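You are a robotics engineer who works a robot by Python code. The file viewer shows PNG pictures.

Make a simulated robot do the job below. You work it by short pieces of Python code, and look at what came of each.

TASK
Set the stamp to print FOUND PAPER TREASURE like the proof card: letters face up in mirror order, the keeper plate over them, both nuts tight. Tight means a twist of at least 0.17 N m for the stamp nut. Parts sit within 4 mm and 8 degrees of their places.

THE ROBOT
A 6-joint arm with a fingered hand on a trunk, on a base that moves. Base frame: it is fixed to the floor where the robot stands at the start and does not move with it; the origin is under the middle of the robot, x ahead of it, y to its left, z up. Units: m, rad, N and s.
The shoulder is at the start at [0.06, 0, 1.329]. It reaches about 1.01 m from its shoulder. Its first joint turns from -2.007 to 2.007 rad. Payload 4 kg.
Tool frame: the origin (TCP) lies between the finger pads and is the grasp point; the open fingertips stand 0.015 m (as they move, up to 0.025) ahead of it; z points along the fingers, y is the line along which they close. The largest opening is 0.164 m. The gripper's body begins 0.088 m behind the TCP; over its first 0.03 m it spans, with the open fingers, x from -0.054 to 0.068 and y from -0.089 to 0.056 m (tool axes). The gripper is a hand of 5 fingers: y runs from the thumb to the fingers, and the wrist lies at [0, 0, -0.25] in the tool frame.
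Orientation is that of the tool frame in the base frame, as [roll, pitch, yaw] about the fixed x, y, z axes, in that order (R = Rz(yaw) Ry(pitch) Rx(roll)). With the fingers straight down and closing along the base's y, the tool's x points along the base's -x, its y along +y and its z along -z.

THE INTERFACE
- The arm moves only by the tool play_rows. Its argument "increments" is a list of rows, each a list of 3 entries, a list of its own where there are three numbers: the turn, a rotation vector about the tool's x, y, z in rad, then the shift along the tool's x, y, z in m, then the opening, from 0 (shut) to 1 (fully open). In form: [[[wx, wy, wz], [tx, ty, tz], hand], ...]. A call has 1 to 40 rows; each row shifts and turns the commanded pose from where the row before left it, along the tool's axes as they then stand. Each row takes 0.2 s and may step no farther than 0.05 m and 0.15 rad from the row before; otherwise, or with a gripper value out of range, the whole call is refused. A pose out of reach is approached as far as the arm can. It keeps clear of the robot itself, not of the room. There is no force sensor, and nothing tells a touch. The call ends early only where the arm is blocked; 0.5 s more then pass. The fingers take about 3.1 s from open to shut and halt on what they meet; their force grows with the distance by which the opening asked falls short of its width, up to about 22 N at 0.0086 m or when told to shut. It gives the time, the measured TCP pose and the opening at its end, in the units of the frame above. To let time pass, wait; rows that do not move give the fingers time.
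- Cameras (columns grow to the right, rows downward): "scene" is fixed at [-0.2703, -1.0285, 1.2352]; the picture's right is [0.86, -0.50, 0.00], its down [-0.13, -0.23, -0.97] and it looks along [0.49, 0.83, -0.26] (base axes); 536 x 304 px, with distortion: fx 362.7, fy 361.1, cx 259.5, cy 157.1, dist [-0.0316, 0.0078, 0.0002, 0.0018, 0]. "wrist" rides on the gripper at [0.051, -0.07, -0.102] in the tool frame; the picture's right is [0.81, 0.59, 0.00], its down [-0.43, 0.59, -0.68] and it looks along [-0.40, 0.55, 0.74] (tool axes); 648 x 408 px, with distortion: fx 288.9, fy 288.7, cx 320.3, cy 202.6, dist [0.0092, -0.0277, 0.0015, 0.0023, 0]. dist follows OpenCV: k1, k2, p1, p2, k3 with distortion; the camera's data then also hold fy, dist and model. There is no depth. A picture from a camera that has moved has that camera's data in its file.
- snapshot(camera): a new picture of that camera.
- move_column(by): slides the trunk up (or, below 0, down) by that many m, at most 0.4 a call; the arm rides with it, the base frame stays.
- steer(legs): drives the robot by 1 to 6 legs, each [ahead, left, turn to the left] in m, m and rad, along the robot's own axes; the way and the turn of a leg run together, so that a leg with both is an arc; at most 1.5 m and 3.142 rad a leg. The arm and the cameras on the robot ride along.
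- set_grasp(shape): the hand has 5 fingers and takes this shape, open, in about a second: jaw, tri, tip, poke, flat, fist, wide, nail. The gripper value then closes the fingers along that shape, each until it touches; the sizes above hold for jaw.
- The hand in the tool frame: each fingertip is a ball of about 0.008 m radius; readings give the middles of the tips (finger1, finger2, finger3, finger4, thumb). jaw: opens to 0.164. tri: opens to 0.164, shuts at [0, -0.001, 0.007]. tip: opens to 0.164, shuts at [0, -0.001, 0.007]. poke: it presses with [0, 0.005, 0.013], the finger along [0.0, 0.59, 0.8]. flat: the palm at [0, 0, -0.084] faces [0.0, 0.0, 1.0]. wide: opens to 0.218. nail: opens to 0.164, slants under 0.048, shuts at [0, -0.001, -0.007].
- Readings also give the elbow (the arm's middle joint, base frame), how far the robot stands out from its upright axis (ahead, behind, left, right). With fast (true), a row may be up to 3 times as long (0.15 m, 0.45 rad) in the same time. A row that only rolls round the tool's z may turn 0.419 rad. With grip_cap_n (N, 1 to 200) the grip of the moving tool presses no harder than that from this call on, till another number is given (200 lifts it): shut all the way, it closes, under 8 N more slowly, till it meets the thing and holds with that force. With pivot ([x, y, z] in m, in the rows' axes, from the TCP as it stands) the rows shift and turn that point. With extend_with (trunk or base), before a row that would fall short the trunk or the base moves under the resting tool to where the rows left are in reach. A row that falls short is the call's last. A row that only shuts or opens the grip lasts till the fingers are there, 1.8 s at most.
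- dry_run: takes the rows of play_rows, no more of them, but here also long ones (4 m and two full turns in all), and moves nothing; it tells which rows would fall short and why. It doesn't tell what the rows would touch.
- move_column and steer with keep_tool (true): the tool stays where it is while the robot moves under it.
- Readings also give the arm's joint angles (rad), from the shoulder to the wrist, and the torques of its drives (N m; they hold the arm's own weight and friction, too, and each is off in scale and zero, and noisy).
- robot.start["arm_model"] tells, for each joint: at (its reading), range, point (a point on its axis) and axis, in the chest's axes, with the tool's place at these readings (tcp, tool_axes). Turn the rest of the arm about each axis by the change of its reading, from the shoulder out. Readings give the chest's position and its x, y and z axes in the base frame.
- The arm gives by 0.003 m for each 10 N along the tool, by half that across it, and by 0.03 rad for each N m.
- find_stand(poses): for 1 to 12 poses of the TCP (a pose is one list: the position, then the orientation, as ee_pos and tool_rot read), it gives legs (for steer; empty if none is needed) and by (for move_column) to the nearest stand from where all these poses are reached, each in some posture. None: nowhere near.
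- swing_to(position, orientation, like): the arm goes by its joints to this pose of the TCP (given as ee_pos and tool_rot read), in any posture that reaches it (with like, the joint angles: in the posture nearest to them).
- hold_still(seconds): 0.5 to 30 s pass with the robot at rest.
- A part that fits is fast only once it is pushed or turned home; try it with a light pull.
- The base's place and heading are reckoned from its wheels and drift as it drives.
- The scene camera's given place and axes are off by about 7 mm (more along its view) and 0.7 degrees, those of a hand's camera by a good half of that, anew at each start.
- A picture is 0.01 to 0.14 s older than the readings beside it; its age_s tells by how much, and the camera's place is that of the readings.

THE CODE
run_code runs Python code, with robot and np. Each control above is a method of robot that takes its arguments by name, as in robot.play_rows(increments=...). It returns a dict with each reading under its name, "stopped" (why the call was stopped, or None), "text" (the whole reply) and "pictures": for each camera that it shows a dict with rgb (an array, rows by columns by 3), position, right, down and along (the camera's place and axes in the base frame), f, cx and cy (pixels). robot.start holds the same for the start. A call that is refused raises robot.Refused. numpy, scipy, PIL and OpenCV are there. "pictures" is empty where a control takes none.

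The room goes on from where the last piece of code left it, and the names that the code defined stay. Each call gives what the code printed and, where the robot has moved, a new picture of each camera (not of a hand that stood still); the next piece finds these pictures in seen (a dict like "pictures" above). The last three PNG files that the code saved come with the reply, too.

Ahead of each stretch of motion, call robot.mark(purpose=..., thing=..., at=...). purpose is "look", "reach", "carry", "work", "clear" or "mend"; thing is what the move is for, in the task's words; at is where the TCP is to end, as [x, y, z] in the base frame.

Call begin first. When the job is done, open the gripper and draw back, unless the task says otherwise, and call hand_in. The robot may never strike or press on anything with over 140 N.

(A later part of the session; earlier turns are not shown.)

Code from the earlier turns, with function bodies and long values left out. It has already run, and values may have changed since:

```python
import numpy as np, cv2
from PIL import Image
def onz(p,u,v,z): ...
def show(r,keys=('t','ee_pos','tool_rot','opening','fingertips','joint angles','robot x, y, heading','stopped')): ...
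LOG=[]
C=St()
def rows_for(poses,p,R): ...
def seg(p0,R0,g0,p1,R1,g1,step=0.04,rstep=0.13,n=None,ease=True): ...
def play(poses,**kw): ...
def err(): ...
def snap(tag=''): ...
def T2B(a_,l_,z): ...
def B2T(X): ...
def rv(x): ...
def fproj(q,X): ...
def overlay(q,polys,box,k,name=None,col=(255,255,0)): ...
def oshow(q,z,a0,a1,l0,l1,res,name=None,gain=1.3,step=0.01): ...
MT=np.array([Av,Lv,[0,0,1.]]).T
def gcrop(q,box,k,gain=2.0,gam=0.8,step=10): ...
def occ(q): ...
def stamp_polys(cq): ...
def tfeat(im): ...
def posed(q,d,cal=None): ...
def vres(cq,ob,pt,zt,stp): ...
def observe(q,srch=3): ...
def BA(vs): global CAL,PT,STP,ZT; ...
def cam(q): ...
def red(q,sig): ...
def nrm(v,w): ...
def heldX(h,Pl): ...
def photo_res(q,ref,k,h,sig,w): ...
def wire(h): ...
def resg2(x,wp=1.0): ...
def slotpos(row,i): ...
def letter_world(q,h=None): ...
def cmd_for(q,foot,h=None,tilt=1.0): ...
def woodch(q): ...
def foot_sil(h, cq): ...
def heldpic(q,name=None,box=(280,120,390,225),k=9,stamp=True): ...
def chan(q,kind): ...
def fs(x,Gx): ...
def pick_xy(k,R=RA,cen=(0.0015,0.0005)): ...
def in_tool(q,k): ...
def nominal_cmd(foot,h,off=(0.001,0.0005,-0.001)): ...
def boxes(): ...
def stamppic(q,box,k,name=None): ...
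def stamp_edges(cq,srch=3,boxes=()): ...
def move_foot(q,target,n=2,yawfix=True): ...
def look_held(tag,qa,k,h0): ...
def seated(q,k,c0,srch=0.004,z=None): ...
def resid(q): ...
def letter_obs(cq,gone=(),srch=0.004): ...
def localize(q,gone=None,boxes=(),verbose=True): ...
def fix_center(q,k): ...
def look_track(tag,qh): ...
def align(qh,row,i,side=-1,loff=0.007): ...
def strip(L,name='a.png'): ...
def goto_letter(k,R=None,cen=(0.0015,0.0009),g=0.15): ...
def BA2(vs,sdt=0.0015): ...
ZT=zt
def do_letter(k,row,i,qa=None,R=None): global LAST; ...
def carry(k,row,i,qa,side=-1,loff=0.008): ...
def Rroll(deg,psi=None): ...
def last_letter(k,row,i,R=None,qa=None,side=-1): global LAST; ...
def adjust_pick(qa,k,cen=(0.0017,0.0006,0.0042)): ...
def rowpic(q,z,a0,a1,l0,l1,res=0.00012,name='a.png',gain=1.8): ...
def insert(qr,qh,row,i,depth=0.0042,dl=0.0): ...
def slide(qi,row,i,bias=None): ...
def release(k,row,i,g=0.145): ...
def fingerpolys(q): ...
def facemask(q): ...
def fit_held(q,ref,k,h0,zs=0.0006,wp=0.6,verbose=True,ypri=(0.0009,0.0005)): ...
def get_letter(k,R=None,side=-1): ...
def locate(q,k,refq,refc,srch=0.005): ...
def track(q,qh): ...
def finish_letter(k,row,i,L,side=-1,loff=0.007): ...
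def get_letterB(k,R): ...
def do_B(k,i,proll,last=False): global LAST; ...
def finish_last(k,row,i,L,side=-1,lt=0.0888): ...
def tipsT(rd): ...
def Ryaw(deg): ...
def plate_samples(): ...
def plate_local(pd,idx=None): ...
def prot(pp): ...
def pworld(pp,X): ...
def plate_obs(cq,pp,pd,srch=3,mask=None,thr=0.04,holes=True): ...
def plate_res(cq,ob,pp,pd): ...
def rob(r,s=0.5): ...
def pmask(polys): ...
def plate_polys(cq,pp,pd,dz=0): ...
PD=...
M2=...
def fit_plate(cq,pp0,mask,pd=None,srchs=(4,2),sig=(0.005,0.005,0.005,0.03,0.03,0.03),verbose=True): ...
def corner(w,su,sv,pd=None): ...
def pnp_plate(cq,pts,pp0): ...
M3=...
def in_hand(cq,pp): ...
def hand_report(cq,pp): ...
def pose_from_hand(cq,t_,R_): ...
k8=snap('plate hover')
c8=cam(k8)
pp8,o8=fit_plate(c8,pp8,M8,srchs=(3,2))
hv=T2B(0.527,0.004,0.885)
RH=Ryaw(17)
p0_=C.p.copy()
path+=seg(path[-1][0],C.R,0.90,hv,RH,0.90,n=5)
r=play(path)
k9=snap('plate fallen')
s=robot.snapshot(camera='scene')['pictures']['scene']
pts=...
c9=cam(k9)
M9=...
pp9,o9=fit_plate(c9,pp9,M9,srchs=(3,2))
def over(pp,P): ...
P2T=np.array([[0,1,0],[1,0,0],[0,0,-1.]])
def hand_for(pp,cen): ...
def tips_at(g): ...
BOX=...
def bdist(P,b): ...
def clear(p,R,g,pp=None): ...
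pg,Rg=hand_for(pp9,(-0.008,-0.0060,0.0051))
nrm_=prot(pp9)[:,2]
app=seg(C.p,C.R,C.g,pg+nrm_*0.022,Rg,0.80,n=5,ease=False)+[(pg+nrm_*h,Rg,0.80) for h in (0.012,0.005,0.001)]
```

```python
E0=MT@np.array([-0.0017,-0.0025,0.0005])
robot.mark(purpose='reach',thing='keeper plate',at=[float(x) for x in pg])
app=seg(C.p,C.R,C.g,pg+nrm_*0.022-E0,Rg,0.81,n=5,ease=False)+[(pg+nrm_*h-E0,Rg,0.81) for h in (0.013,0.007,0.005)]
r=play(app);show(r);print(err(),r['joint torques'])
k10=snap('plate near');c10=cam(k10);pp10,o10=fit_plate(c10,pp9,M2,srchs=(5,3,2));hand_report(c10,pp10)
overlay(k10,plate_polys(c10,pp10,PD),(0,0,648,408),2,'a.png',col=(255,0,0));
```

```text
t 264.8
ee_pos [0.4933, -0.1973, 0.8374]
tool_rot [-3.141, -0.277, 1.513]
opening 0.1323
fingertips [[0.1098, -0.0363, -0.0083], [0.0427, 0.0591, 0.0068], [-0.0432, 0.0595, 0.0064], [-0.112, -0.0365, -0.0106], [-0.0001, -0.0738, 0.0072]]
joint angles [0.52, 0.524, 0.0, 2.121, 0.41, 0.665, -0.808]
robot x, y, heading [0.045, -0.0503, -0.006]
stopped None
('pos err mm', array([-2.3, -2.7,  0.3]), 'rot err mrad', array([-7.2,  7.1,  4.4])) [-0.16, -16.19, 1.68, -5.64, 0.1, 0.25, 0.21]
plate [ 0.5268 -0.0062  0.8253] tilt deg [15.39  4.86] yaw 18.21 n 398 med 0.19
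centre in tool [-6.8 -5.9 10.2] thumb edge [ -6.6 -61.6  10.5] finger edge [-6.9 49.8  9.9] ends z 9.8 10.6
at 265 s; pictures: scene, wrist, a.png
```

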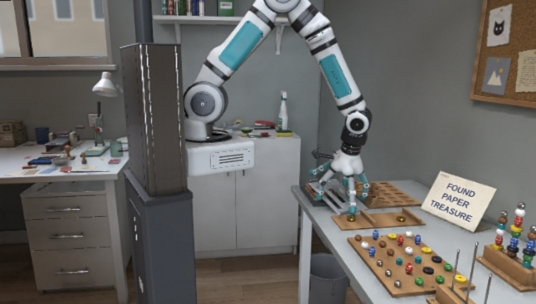

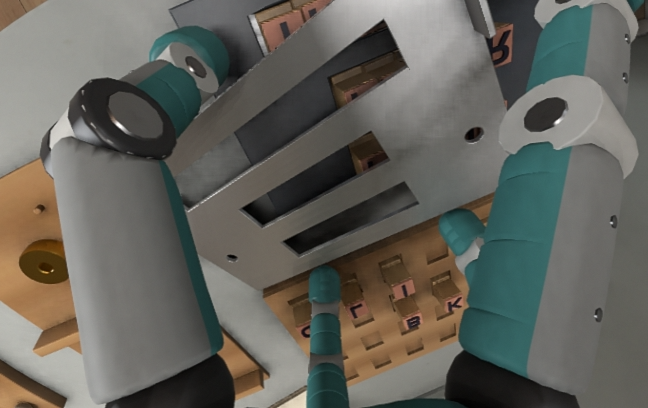

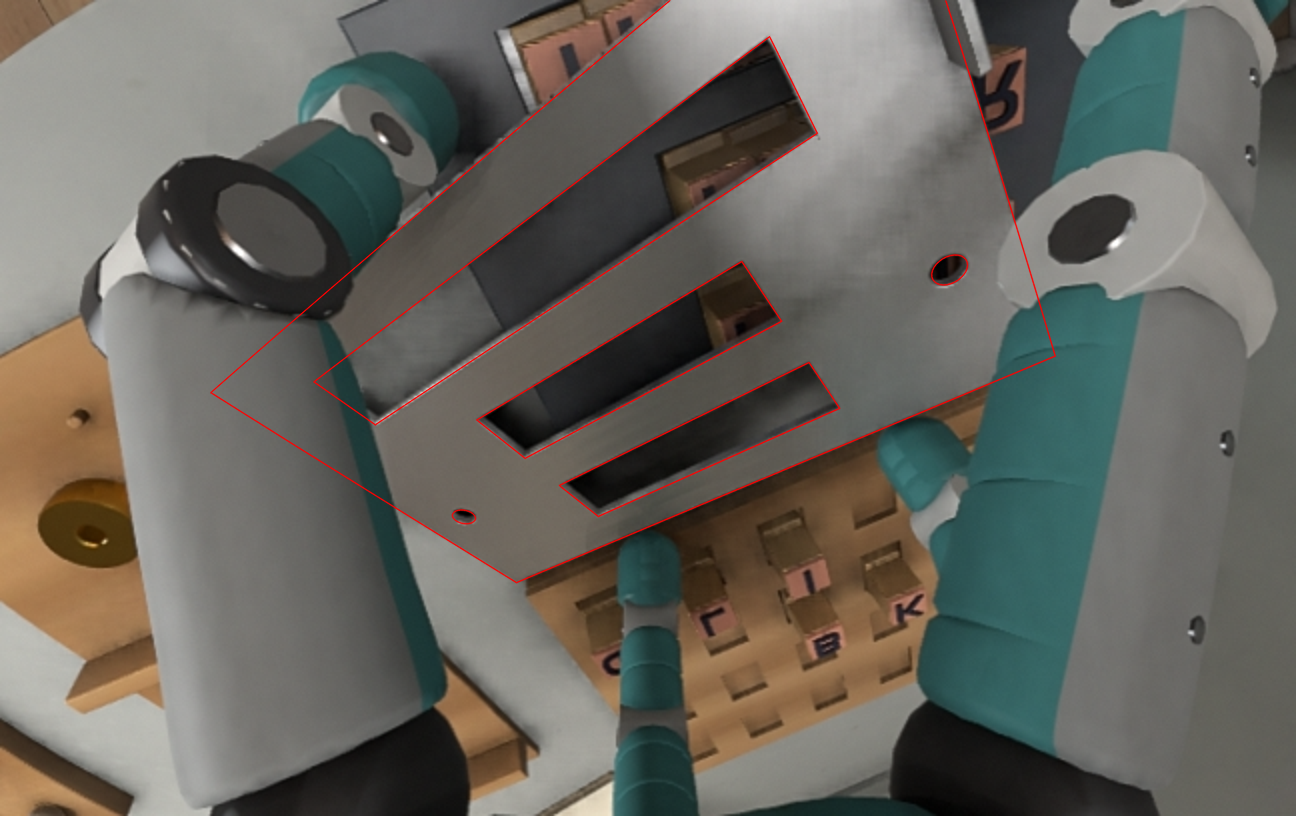

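```python
R1=C.R@rv([-0.0135,0,0]);tg=C.p+C.R@np.array([-0.0025,0.0005,0.0055])
r=play([(C.p+(tg-C.p)*0.65,R1,0.79),(tg,R1,0.79)]);show(r);print(err(),r['joint torques'])
k11=snap('plate around');c11=cam(k11);pp11,o11=fit_plate(c11,pp10,M2,srchs=(5,3,2));hand_report(c11,pp11)
```

```text
t 265.7
ee_pos [0.4938, -0.1965, 0.8313]
tool_rot [3.134, -0.276, 1.507]
opening 0.1294
fingertips [[0.1118, -0.0357, -0.011], [0.0427, 0.0591, 0.0068], [-0.0433, 0.0594, 0.0069], [-0.1142, -0.0375, -0.0121], [0.0, -0.0729, 0.0068]]
joint angles [0.522, 0.536, 0.0, 2.124, 0.428, 0.642, -0.822]
robot x, y, heading [0.045, -0.0503, -0.006]
stopped None
('pos err mm', array([-2.3, -1. ,  0.2]), 'rot err mrad', array([-7.8, 12.3, -0.1])) [0.34, -16.3, 1.74, -4.68, 0.1, 0.03, 0.14]
plate [ 0.5285 -0.007   0.8252] tilt deg [15.23  4.79] yaw 18.05 n 390 med 0.24
centre in tool [-6.6 -5.3  4.3] thumb edge [ -6.6 -61.    4. ] finger edge [-6.6 50.4  4.6] ends z 4.1 4.5
at 266 s; pictures: scene, wrist
```

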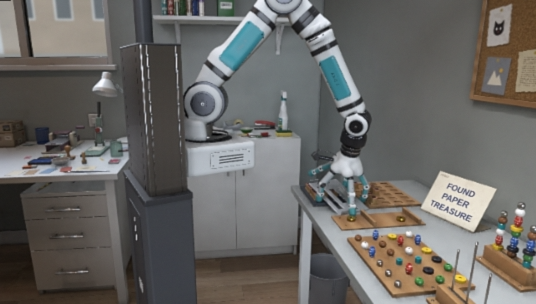

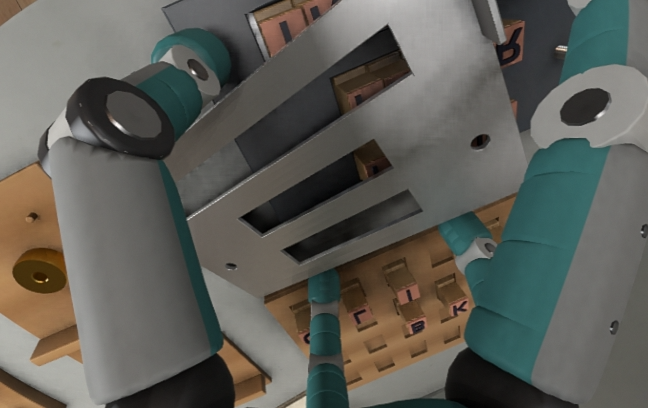

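```python
GP=0.72
r=play([(C.p,C.R,GP)],grip_cap_n=5);show(r,('t','opening','fingertips'));print(err(),r['joint torques'])
r=robot.hold_still(seconds=1.2);C.last=r;show(r,('t','opening','fingertips'));print(err(),r['joint torques'])
k12=snap('plate closed');c12=cam(k12);pp12,o12=fit_plate(c12,pp11,M3,srchs=(8,4,2));hand_report(c12,pp12)
overlay(k12,plate_polys(c12,pp12,PD),(0,0,648,408),2,'a.png',col=(255,0,0));
```

```text
t 266.6
opening 0.1226
fingertips [[0.1085, -0.0346, -0.0084], [0.0397, 0.0558, 0.0067], [-0.0401, 0.0556, 0.006], [-0.1123, -0.0369, -0.0109], [0.0001, -0.0699, 0.0066]]
('pos err mm', array([-3.1, -1. ,  1.6]), 'rot err mrad', array([-8.8, 12.4,  0.9])) [-0.41, -16.2, 1.72, -4.44, 0.43, 0.39, 0.18]
t 267.8
opening 0.1205
fingertips [[0.0938, -0.0307, 0.0024], [0.0397, 0.0556, 0.0058], [-0.0397, 0.0546, 0.0069], [-0.111, -0.0358, -0.0093], [0.0007, -0.0691, 0.0065]]
('pos err mm', array([-2.9, -1.3,  1.9]), 'rot err mrad', array([-14.9,  11.8,   0.6])) [-0.57, -15.47, 1.79, -4.43, 0.52, 0.48, 0.12]
plate [ 0.528  -0.0084  0.8265] tilt deg [15.42  4.74] yaw 18.09 n 348 med 0.19
centre in tool [-6.9 -6.   4.2] thumb edge [ -6.9 -61.7   4. ] finger edge [-6.9 49.7  4.5] ends z 3.2 5.2
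at 268 s; pictures: scene, wrist, a.png
```

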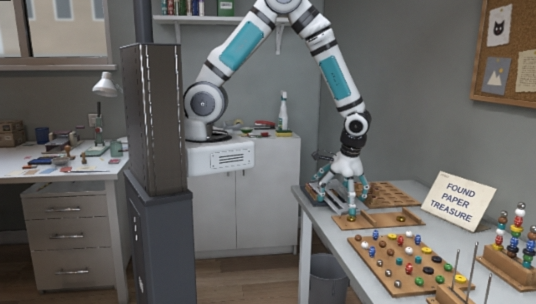

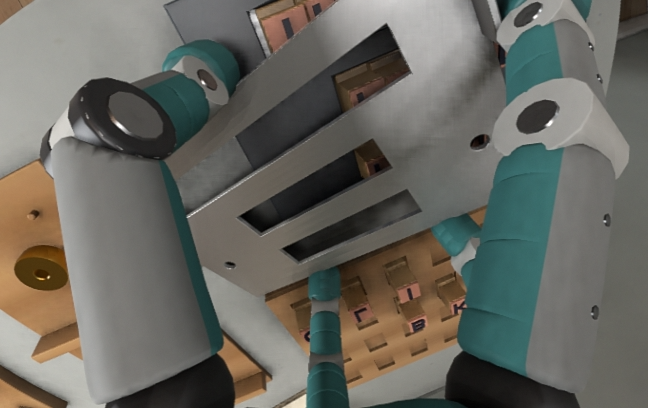

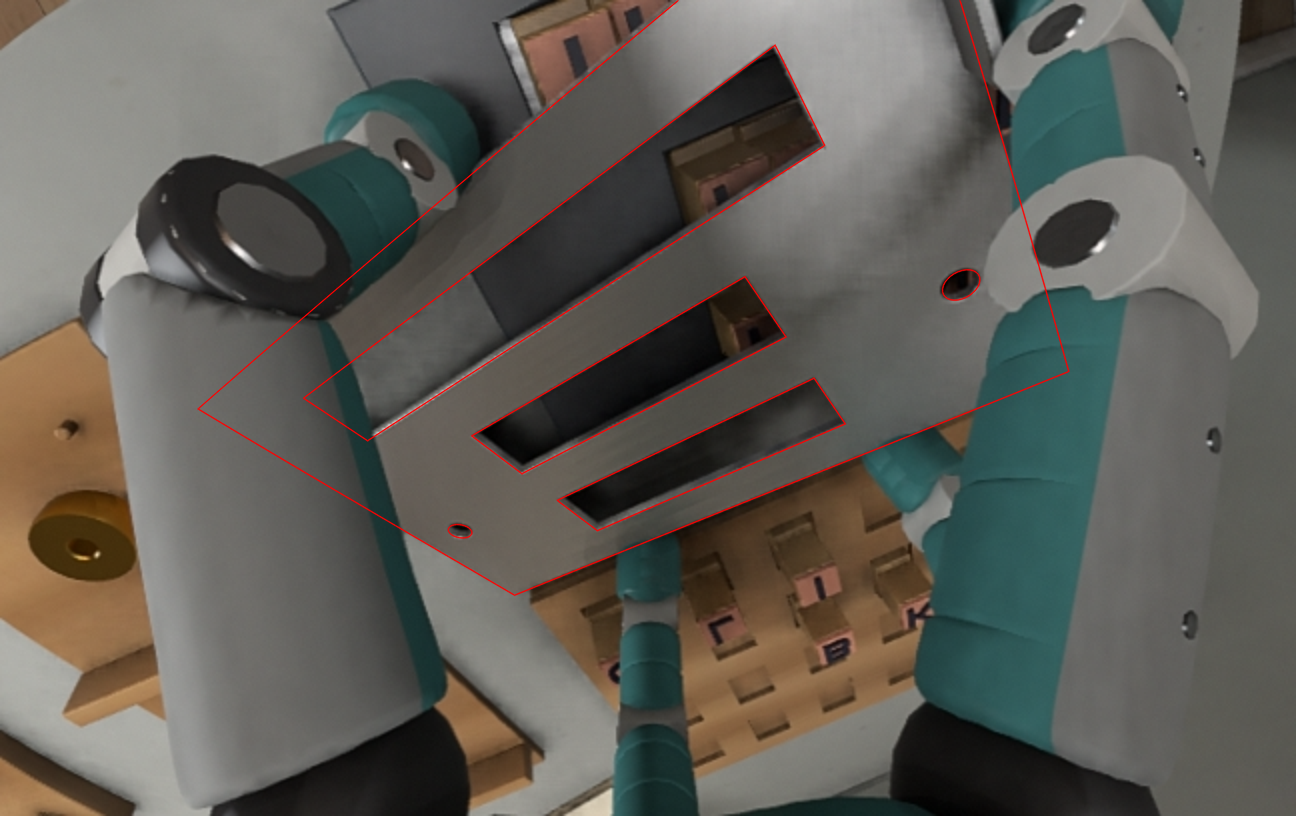

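```python
r=play([(C.p,C.R,GP)]*5,grip_cap_n=2.5);show(r,('t','opening','fingertips'));print(err(),r['joint torques'])
k13=snap('plate closed');c13=cam(k13);pp13,o13=fit_plate(c13,pp12,M3,srchs=(8,4,2));hand_report(c13,pp13)
```

```text
t 269.1
opening 0.1218
fingertips [[0.1028, -0.0336, -0.0024], [0.0409, 0.0551, 0.0063], [-0.0417, 0.0555, 0.0067], [-0.111, -0.0358, -0.0093], [-0.0005, -0.0703, 0.0067]]
('pos err mm', array([-2.9, -1.3,  2. ]), 'rot err mrad', array([-12.9,  11.7,   0.6])) [-0.5, -15.35, 1.89, -4.49, 0.55, 0.43, 0.14]
plate [ 0.5272 -0.0082  0.8264] tilt deg [15.19  4.53] yaw 18.15 n 348 med 0.17
centre in tool [-6.6 -6.7  4.6] thumb edge [ -6.7 -62.4   4.4] finger edge [-6.5 49.   4.7] ends z 4.1 5.0
at 269 s; pictures: scene, wrist
```

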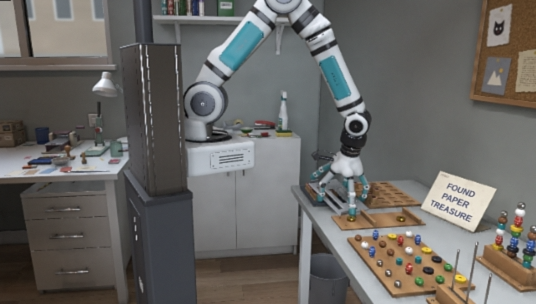

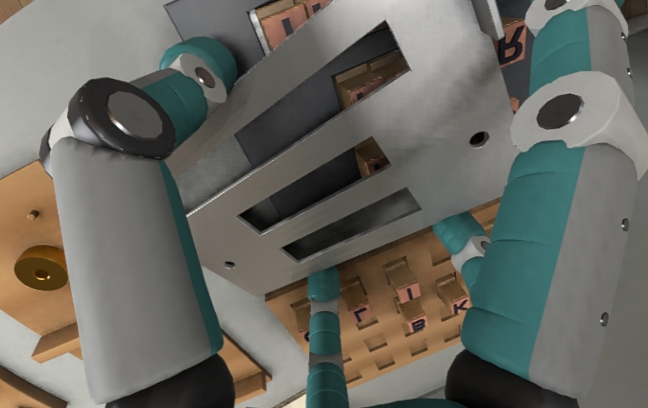

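```python
def cmd_rel(ppa,ppb,p=None,R=None):
    # commanded hand pose that takes the held plate from pose ppa to pose ppb
    p=C.p if p is None else p;R=C.R if R is None else R
    D=prot(ppb)@prot(ppa).T;return MT@ppb[:3]+D@(p-MT@ppa[:3]),D@R
def pp_from(c,R):
    R=MT.T@R;z=R[:,2];ax=np.cross([0,0,1.],z);w=ax/max(np.linalg.norm(ax),1e-12)*np.arcsin(np.linalg.norm(ax));Y=rv(w).T@R
    return np.r_[MT.T@c,w[0],w[1],np.arctan2(Y[1,0],Y[0,0])]
def tipped(pp,deg,lift):
    R=prot(pp);piv=pworld(pp,np.array([[0,0.021,-0.002]]))[0];D=rv(-R[:,0]*np.radians(deg))
    return pp_from(piv+D@(MT@pp[:3]-piv)+[0,0,lift],D@R)
robot.mark(purpose='carry',thing='keeper plate',at=[float(x) for x in T2B(0.504,0.0587,0.823)])
path=[(*cmd_rel(pp13,tipped(pp13,d_,z_)),GP) for d_,z_ in((0.5,0.001),(1.5,0.002),(3,0.003),(4,0.0035))]
r=play(path,grip_cap_n=3);show(r,('t','opening','fingertips'));print(err(),r['joint torques'])
k14=snap('plate lifted');c14=cam(k14);pp14,o14=fit_plate(c14,pose_from_hand(c14,*in_hand(c13,pp13)),M3,srchs=(8,4,2));hand_report(c14,pp14)
overlay(k14,plate_polys(c14,pp14,PD),(0,0,648,408),2,'a.png',col=(255,0,0));
```

```text
t 270.3
opening 0.1215
fingertips [[0.1028, -0.0336, -0.0024], [0.0409, 0.0551, 0.0063], [-0.0417, 0.0555, 0.0067], [-0.103, -0.0345, -0.0028], [0.0005, -0.0686, 0.0057]]
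('pos err mm', array([-2.1, -1.1, -0. ]), 'rot err mrad', array([-3.4,  6.2,  2.3])) [0.52, -17.09, 1.84, -5.54, 0.26, 0.23, 0.13]
plate [ 0.5274 -0.0074  0.8297] tilt deg [12.49  3.33] yaw 18.22 n 358 med 0.24
centre in tool [-6.3 -6.4  4.6] thumb edge [ -6.4 -62.1   4.5] finger edge [-6.3 49.2  4.6] ends z 3.3 5.8
at 270 s; pictures: scene, wrist, a.png
```

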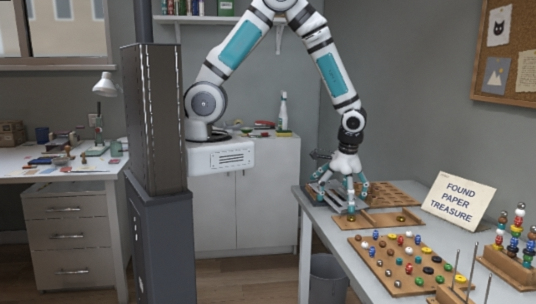

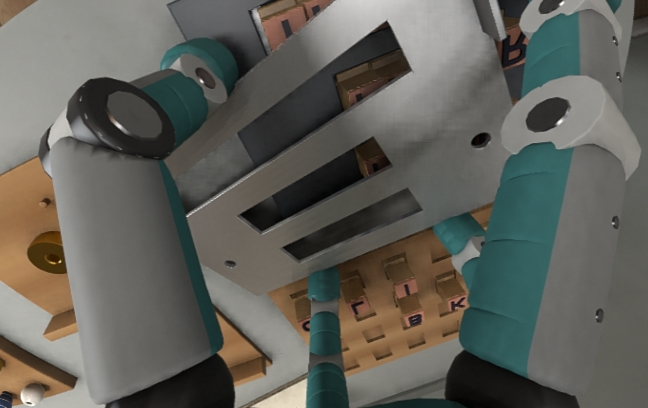

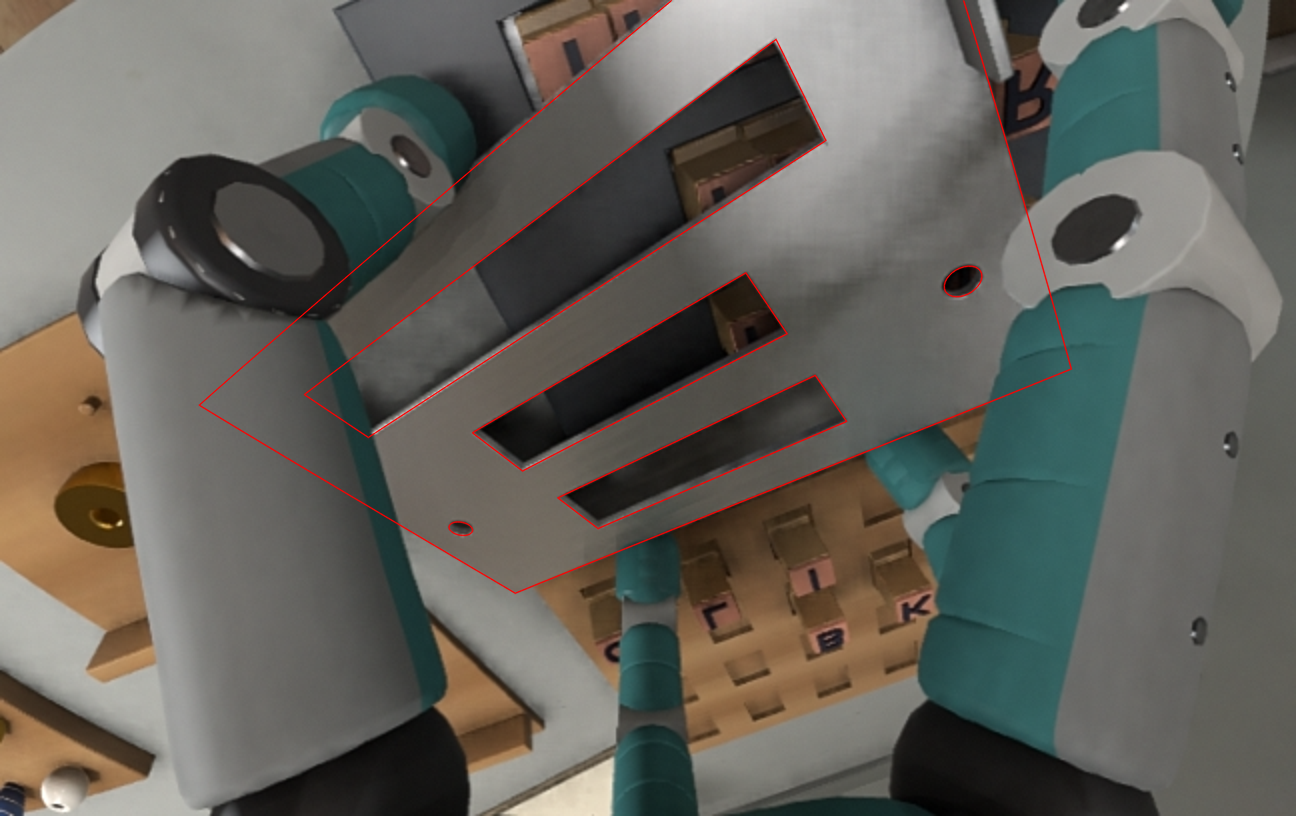

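```python
from scipy.interpolate import CubicSpline,PchipInterpolator
key=np.array([pp14,
 [0.5185,-0.0075,0.8335,np.radians(6.5),np.radians(1.7),np.radians(17)],
 [0.5055,0.000,0.8355,np.radians(0.5),np.radians(0.1),np.radians(13.5)],
 [0.4995,0.028,0.8357,0,0,np.radians(6)],
 [0.4972,0.0587,0.8352,0,0,0.001]])
ks=np.array([0,0.22,0.45,0.72,1.0]);F_=PchipInterpolator(ks,key)
n=12;t=np.arange(1,n+1)/n;t=0.4*t+0.6*(0.5-0.5*np.cos(np.pi*t))
path=[];t14,R14=in_hand(c14,pp14)
for u in t:
    pp=F_(u);p_,R_=cmd_rel(pp14,pp);path.append((p_,R_,GP))
    Ra=prot(pp)@R14.T;pa_=MT@pp[:3]-Ra@t14
    cs=[over(pp,P)[2] for P in[(0.472,-0.003,0.8285),(0.538,0.02,0.8285),(0.5135,-0.017,0.823),(0.538,0.098,0.8285),(0.472,0.12,0.8285)]]
    print(pp[:3].round(4),cs and np.array(cs),clear(pa_,Ra,0.745).split('|')[1:3],clear(pa_,Ra,0.745).split('|')[4])
print(np.round([np.linalg.norm(x[0]) for x in rows_for(path,C.p,C.R)],3))
```

```text
[ 0.5259 -0.0075  0.8306] [ -3.4  -4.5  -3.9 -19.8 -27.5] [' f2:stamp 23.5,far 25.6 ', ' f3:tray 7.3,table 15.0 ']  th:near 9.0,stamp 9.1
[ 0.5235 -0.0075  0.8318] [ -4.   -4.9  -5.3 -17.8 -24.4] [' f2:stamp 22.0,far 23.4 ', ' f3:tray 10.5,table 17.1 ']  th:near 8.8,stamp 10.2
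[ 0.52   -0.0075  0.8331] [ -4.5  -5.2  -6.7 -15.2 -20.2] [' f2:stamp 20.0,far 20.4 ', ' f3:tray 14.6,table 19.6 ']  th:near 8.4,stamp 11.5
[ 0.5149 -0.0067  0.8342] [ -4.6  -5.1  -8.1 -11.3 -14.4] [' f2:far 16.1,stamp 17.1 ', ' f3:tray 20.2,table 22.2 ']  th:near 7.3,stamp 12.5
[ 0.5083 -0.0029  0.8352] [-4.7 -4.8 -9.6 -6.7 -7.6] [' f2:far 10.9,stamp 14.1 ', ' f3:stamp 23.8,table 25.1 ']  th:near 6.1,stamp 13.3
[0.504  0.0033 0.8356] [ -4.8  -4.9 -10.2  -5.3  -5.5] [' f2:far 9.0,stamp 13.4 ', ' f3:stamp 20.9,table 26.0 ']  th:near 7.2,stamp 13.5
[0.5013 0.0151 0.8357] [ -4.9  -4.9 -10.3  -5.   -5.1] [' f2:far 9.5,stamp 13.3 ', ' f3:stamp 18.7,table 26.2 ']  th:near 10.2,stamp 13.7
[0.4995 0.0276 0.8357] [ -4.9  -4.9 -10.4  -4.9  -4.9] [' f2:far 10.6,stamp 13.4 ', ' f3:stamp 17.2,far 25.4 ']  th:near 11.9,stamp 14.0
[0.4984 0.0379 0.8356] [ -4.9  -4.9 -10.4  -4.9  -4.9] [' f2:far 11.5,stamp 13.5 ', ' f3:stamp 16.2,far 19.6 ']  th:near 13.0,stamp 14.2
[0.4977 0.0468 0.8355] [ -4.7  -4.7 -10.2  -4.7  -4.7] [' f2:far 12.2,stamp 13.5 ', ' f3:stamp 15.4,far 15.8 ']  th:near 13.6,stamp 14.2
[0.4973 0.0538 0.8353] [ -4.6  -4.6 -10.1  -4.6  -4.6] [' f2:far 13.1,stamp 13.5 ', ' f3:far 14.2,stamp 14.9 ']  th:near 13.8,stamp 14.2
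[0.4972 0.0587 0.8352] [-4.4 -4.4 -9.9 -4.4 -4.4] [' f2:stamp 13.6,far 14.7 ', ' f3:far 13.6,stamp 14.7 ']  th:near 13.8,stamp 14.1
[0.022 0.032 0.041 0.053 0.065 0.044 0.057 0.053 0.039 0.03  0.022 0.014]
at 270 s; pictures: none, as the robot has not moved
```

```python
r=play(path);show(r,('t','opening','fingertips'));print(err(),r['joint torques'])
k15=snap('plate hover');c15=cam(k15);pp15,o15=fit_plate(c15,pose_from_hand(c15,*in_hand(c14,pp14)),M3,srchs=(5,3,2));hand_report(c15,pp15)
overlay(k15,plate_polys(c15,pp15,PD),(0,0,648,408),2,'a.png',col=(255,0,0));
Image.fromarray(gcrop(k15,(160,0,520,300),4,gain=1.4,gam=0.85)).save('b.png')
```

```text
t 273.2
opening 0.1215
fingertips [[0.1028, -0.0336, -0.0024], [0.0409, 0.0551, 0.0063], [-0.0417, 0.0555, 0.0067], [-0.103, -0.0345, -0.0028], [0.0005, -0.0686, 0.0057]]
('pos err mm', array([-3.4, -1.6,  0.3]), 'rot err mrad', array([-0.8,  4.9,  0.3])) [0.63, -15.45, 1.71, -5.34, 0.09, -0.17, 0.15]
plate [0.497  0.0582 0.8347] tilt deg [ 0.16 -0.19] yaw 0.09 n 335 med 0.33
centre in tool [-6.3 -6.5  4.8] thumb edge [ -6.4 -62.2   4.8] finger edge [-6.3 49.2  4.8] ends z 3.4 6.3
at 273 s; pictures: scene, wrist, a.png, b.png
```

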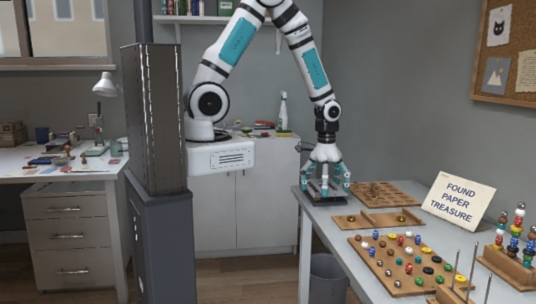

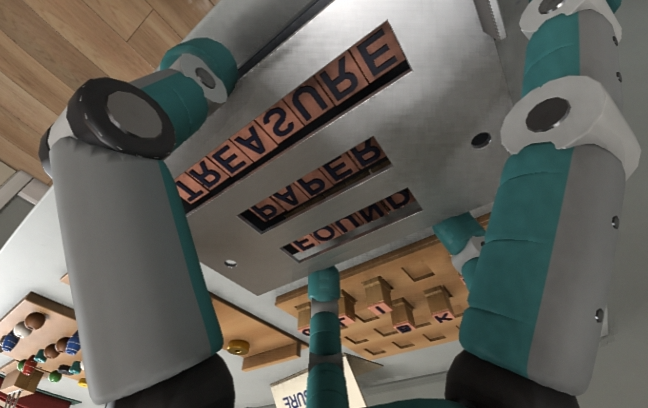

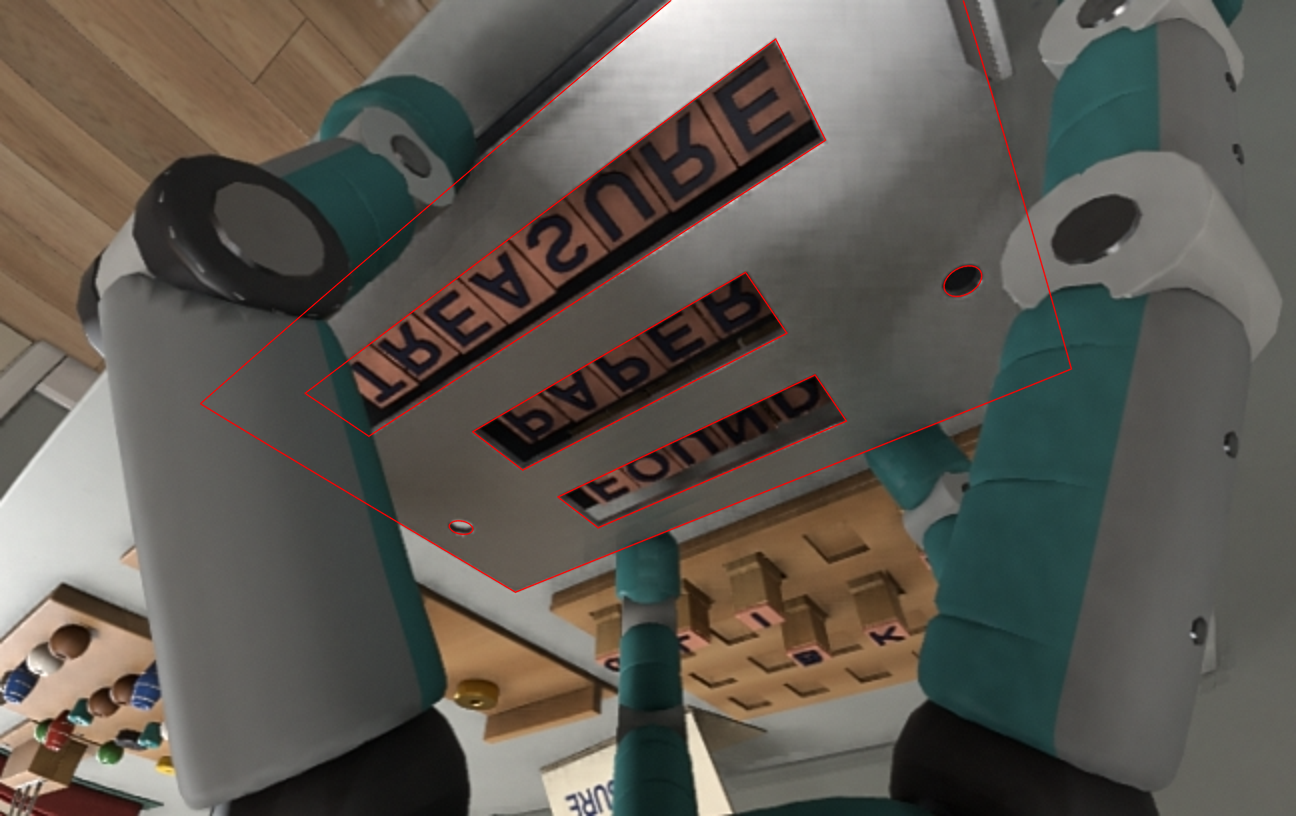

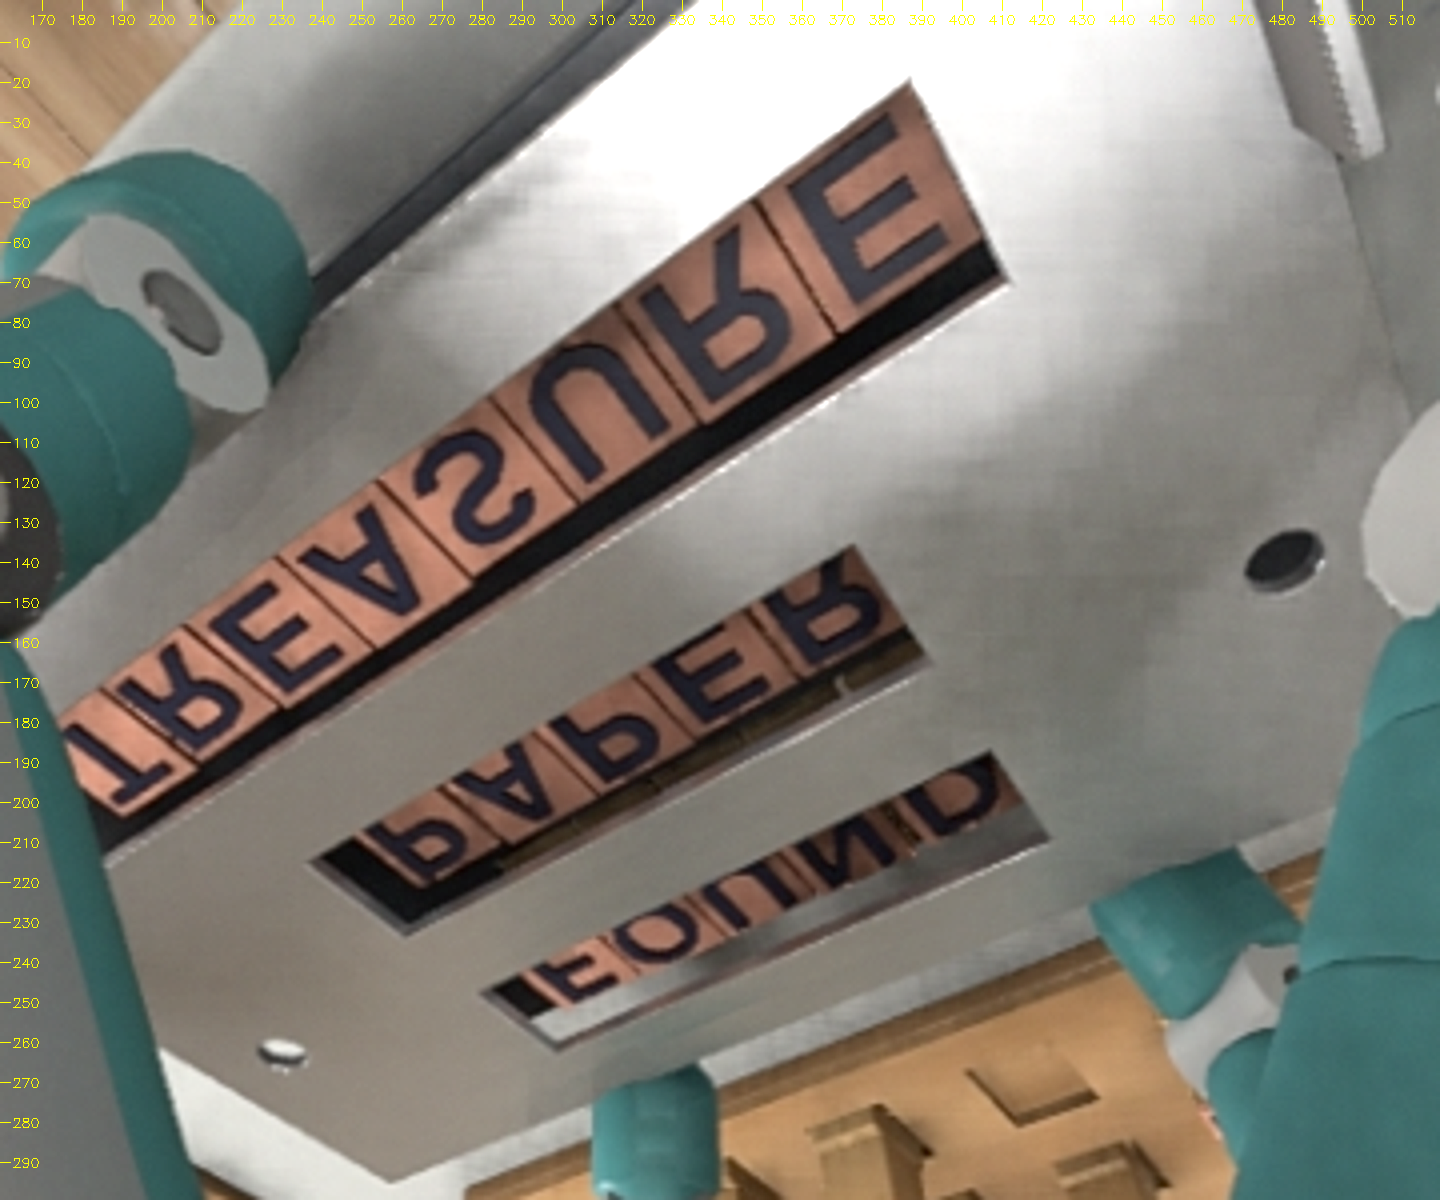

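```python
def winpic(cq,pp,z,name='a.png',res=0.00011,gain=1.5):
    a0,a1,l0,l1=0.448,0.548,-0.012,0.130
    im=oshow(cq,z,a0,a1,l0,l1,res,gain=gain)
    for w in range(3):
        P=B2T(pworld(pp,np.array([corner(w,*s_) for s_ in((1,1),(1,-1),(-1,-1),(-1,1))])))
        pts=np.c_[(l1-P[:,1])/res,(a1-P[:,0])/res]
        cv2.polylines(im,[(pts*16).round().astype(np.int32)],True,(0,255,255),1,cv2.LINE_AA,4)
    Image.fromarray(im).save(name)
winpic(c15,pp15,0.8285)
winpic(cam(LOG[117]),np.array([0.4972,0.0587,0.83,0,0,0.001]),0.8285,'b.png')
winpic(c8,np.array([0.4972,0.0587,0.83,0,0,0.001]),0.8285,'c.png')
```

```text
at 273 s; pictures: a.png, b.png, c.png
```

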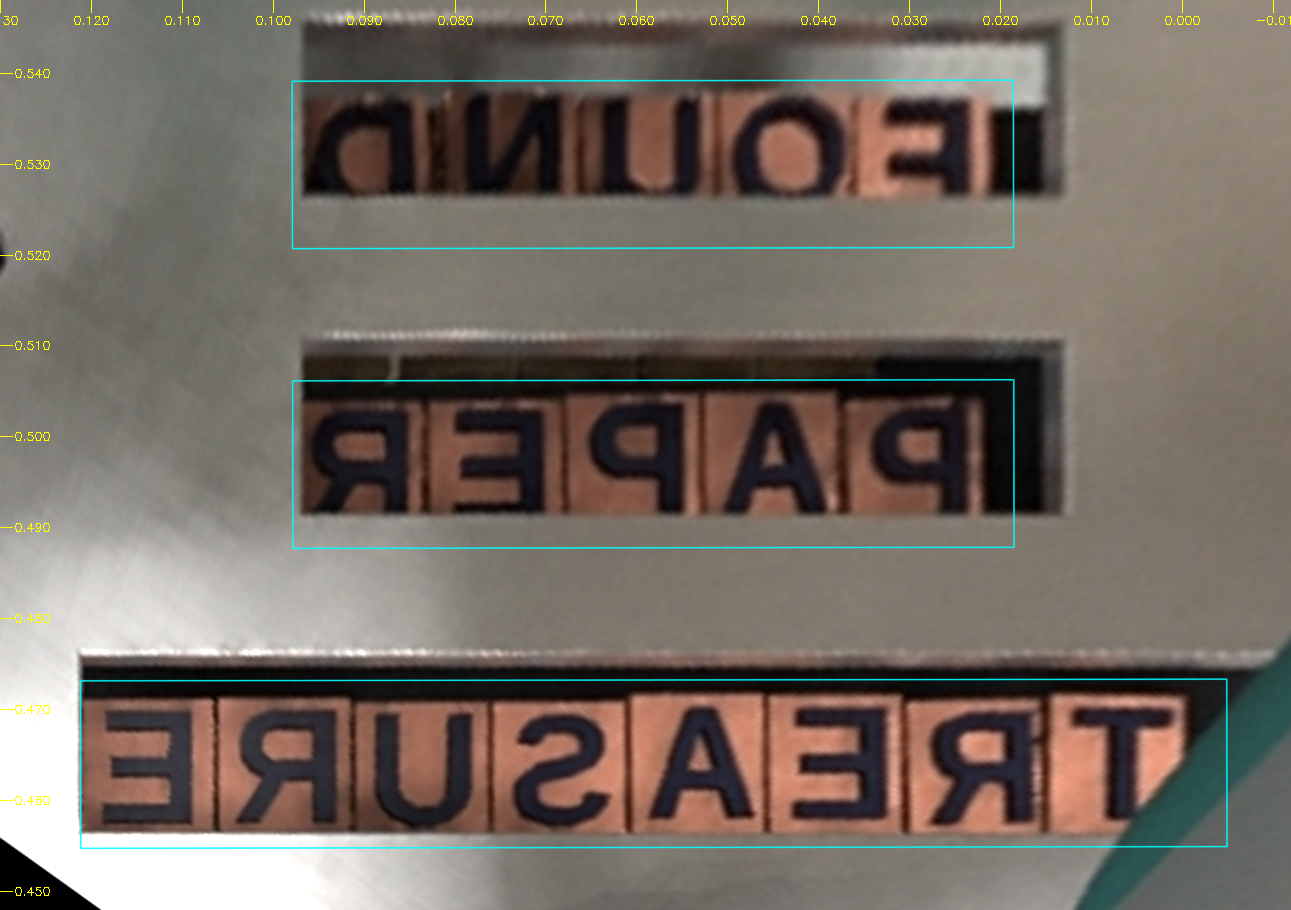

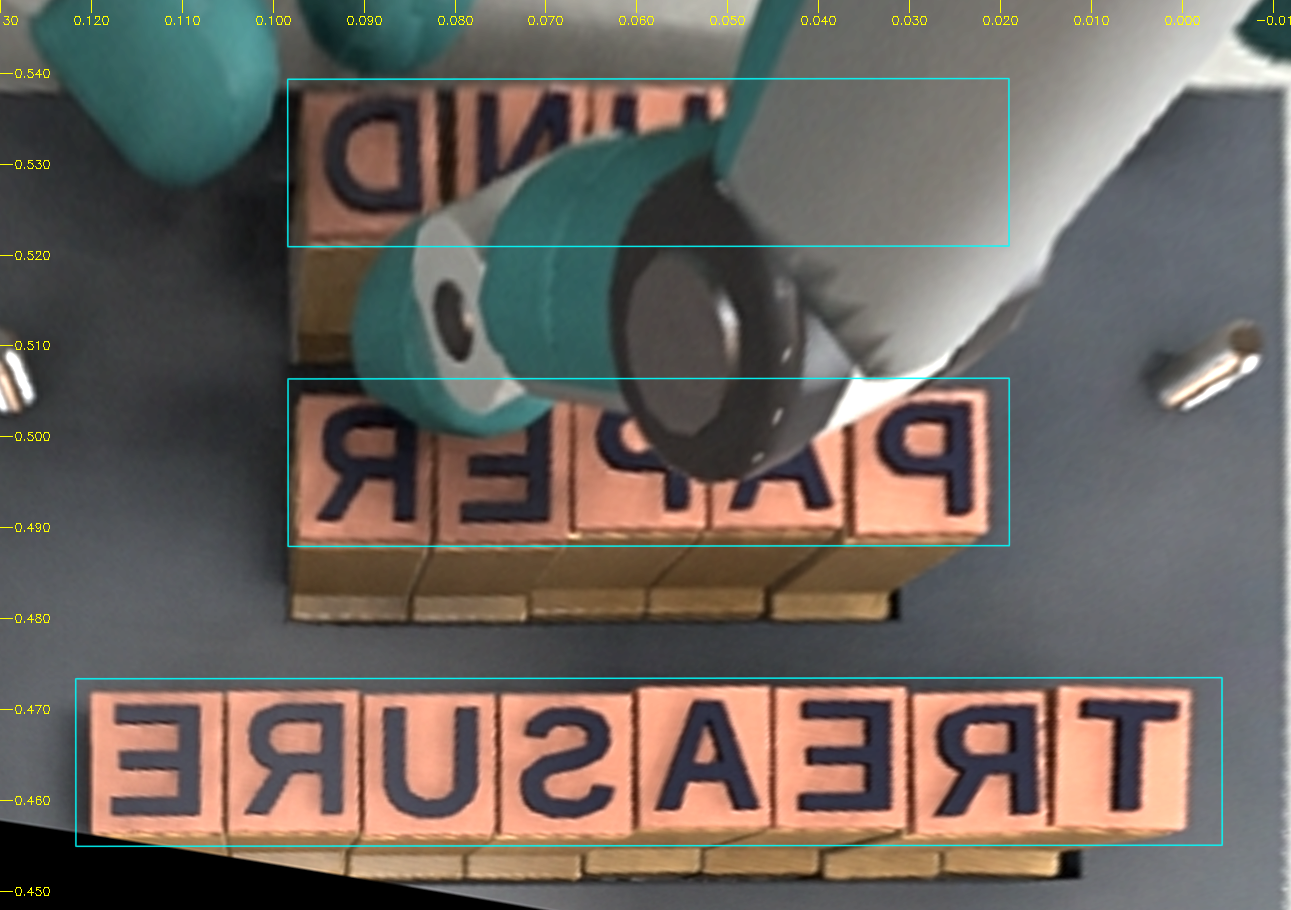

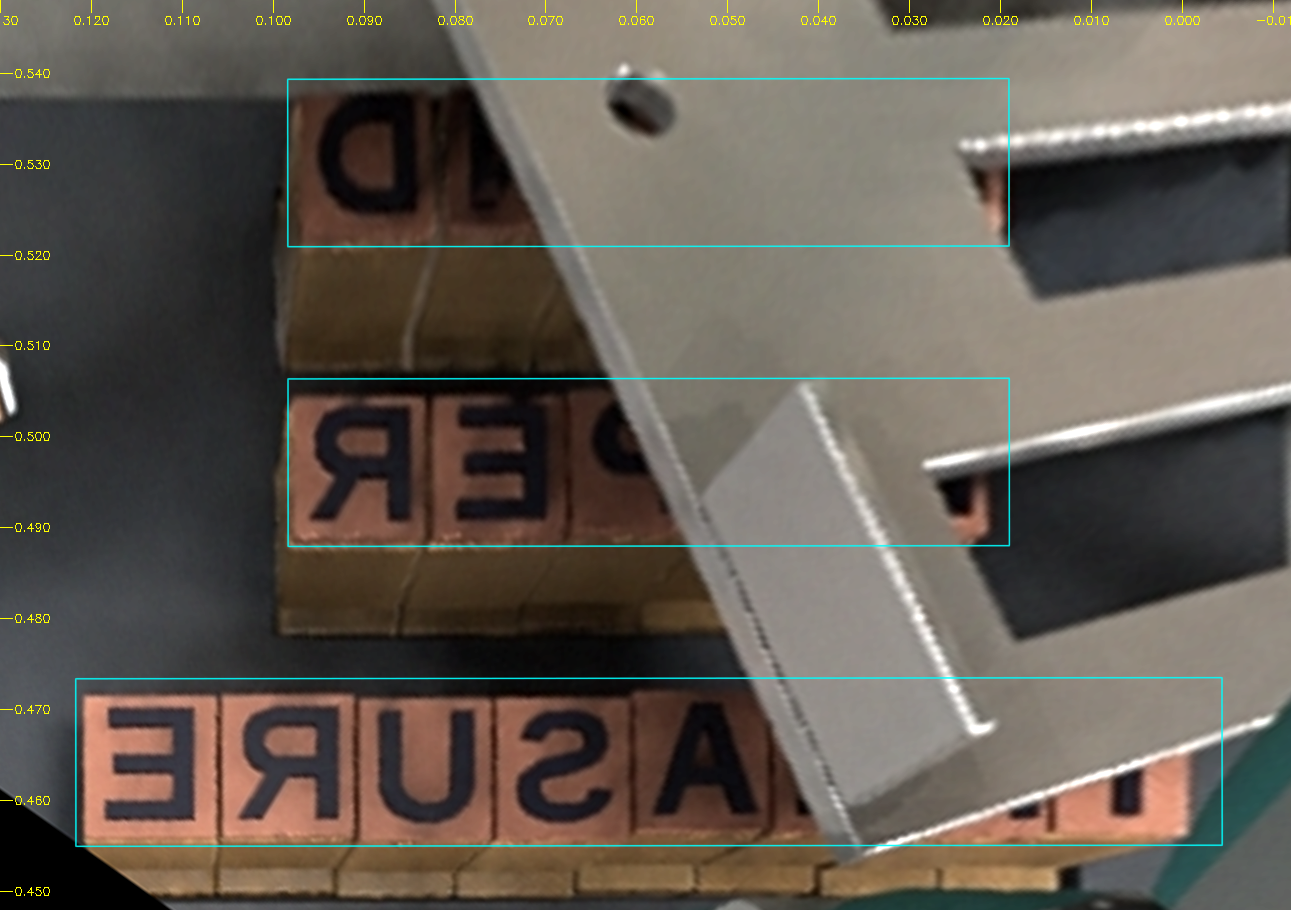

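```python
def studcrops(P,ids,name,k=9,h=15):
    ims=[]
    for i in ids:
        cq=cam(LOG[i]);uv=fproj(cq,T2B(*P))[0];u,v=int(round(uv[0])),int(round(uv[1]))
        if not(h<=u<648-h and h<=v<408-h): continue
        t=np.linspace(0,2*np.pi,30);circ=lambda z:fproj(cq,np.array([T2B(P[0]+0.0025*np.cos(x),P[1]+0.0025*np.sin(x),z) for x in t]))
        q=dict(cq);q['rgb']=np.clip(cq['rgb']*1.5,0,255).astype(np.uint8)
        im=overlay(q,[circ(P[2]+0.005),circ(0.8115)],(u-h,v-h,u+h,v+h),k,col=(255,255,0));cv2.putText(im,str(i),(3,15),0,0.5,(0,255,0));ims.append(im)
    while len(ims)%5: ims.append(ims[0]*0)
    Image.fromarray(np.vstack([np.hstack(ims[j:j+5]) for j in range(0,len(ims),5)])).save(name)
ik8=next(i for i,q in enumerate(LOG) if q is k8)
studcrops((0.515,0.1332,0.817),[2,21,26,31,42,47,58,63,74,79,90,101,107,117,ik8],'a.png')
studcrops((0.515,-0.0158,0.817),[14,21,26,47,52,58,68,79,90,94,95,101,107,112,117],'b.png')
```

```text
at 273 s; pictures: a.png, b.png
```

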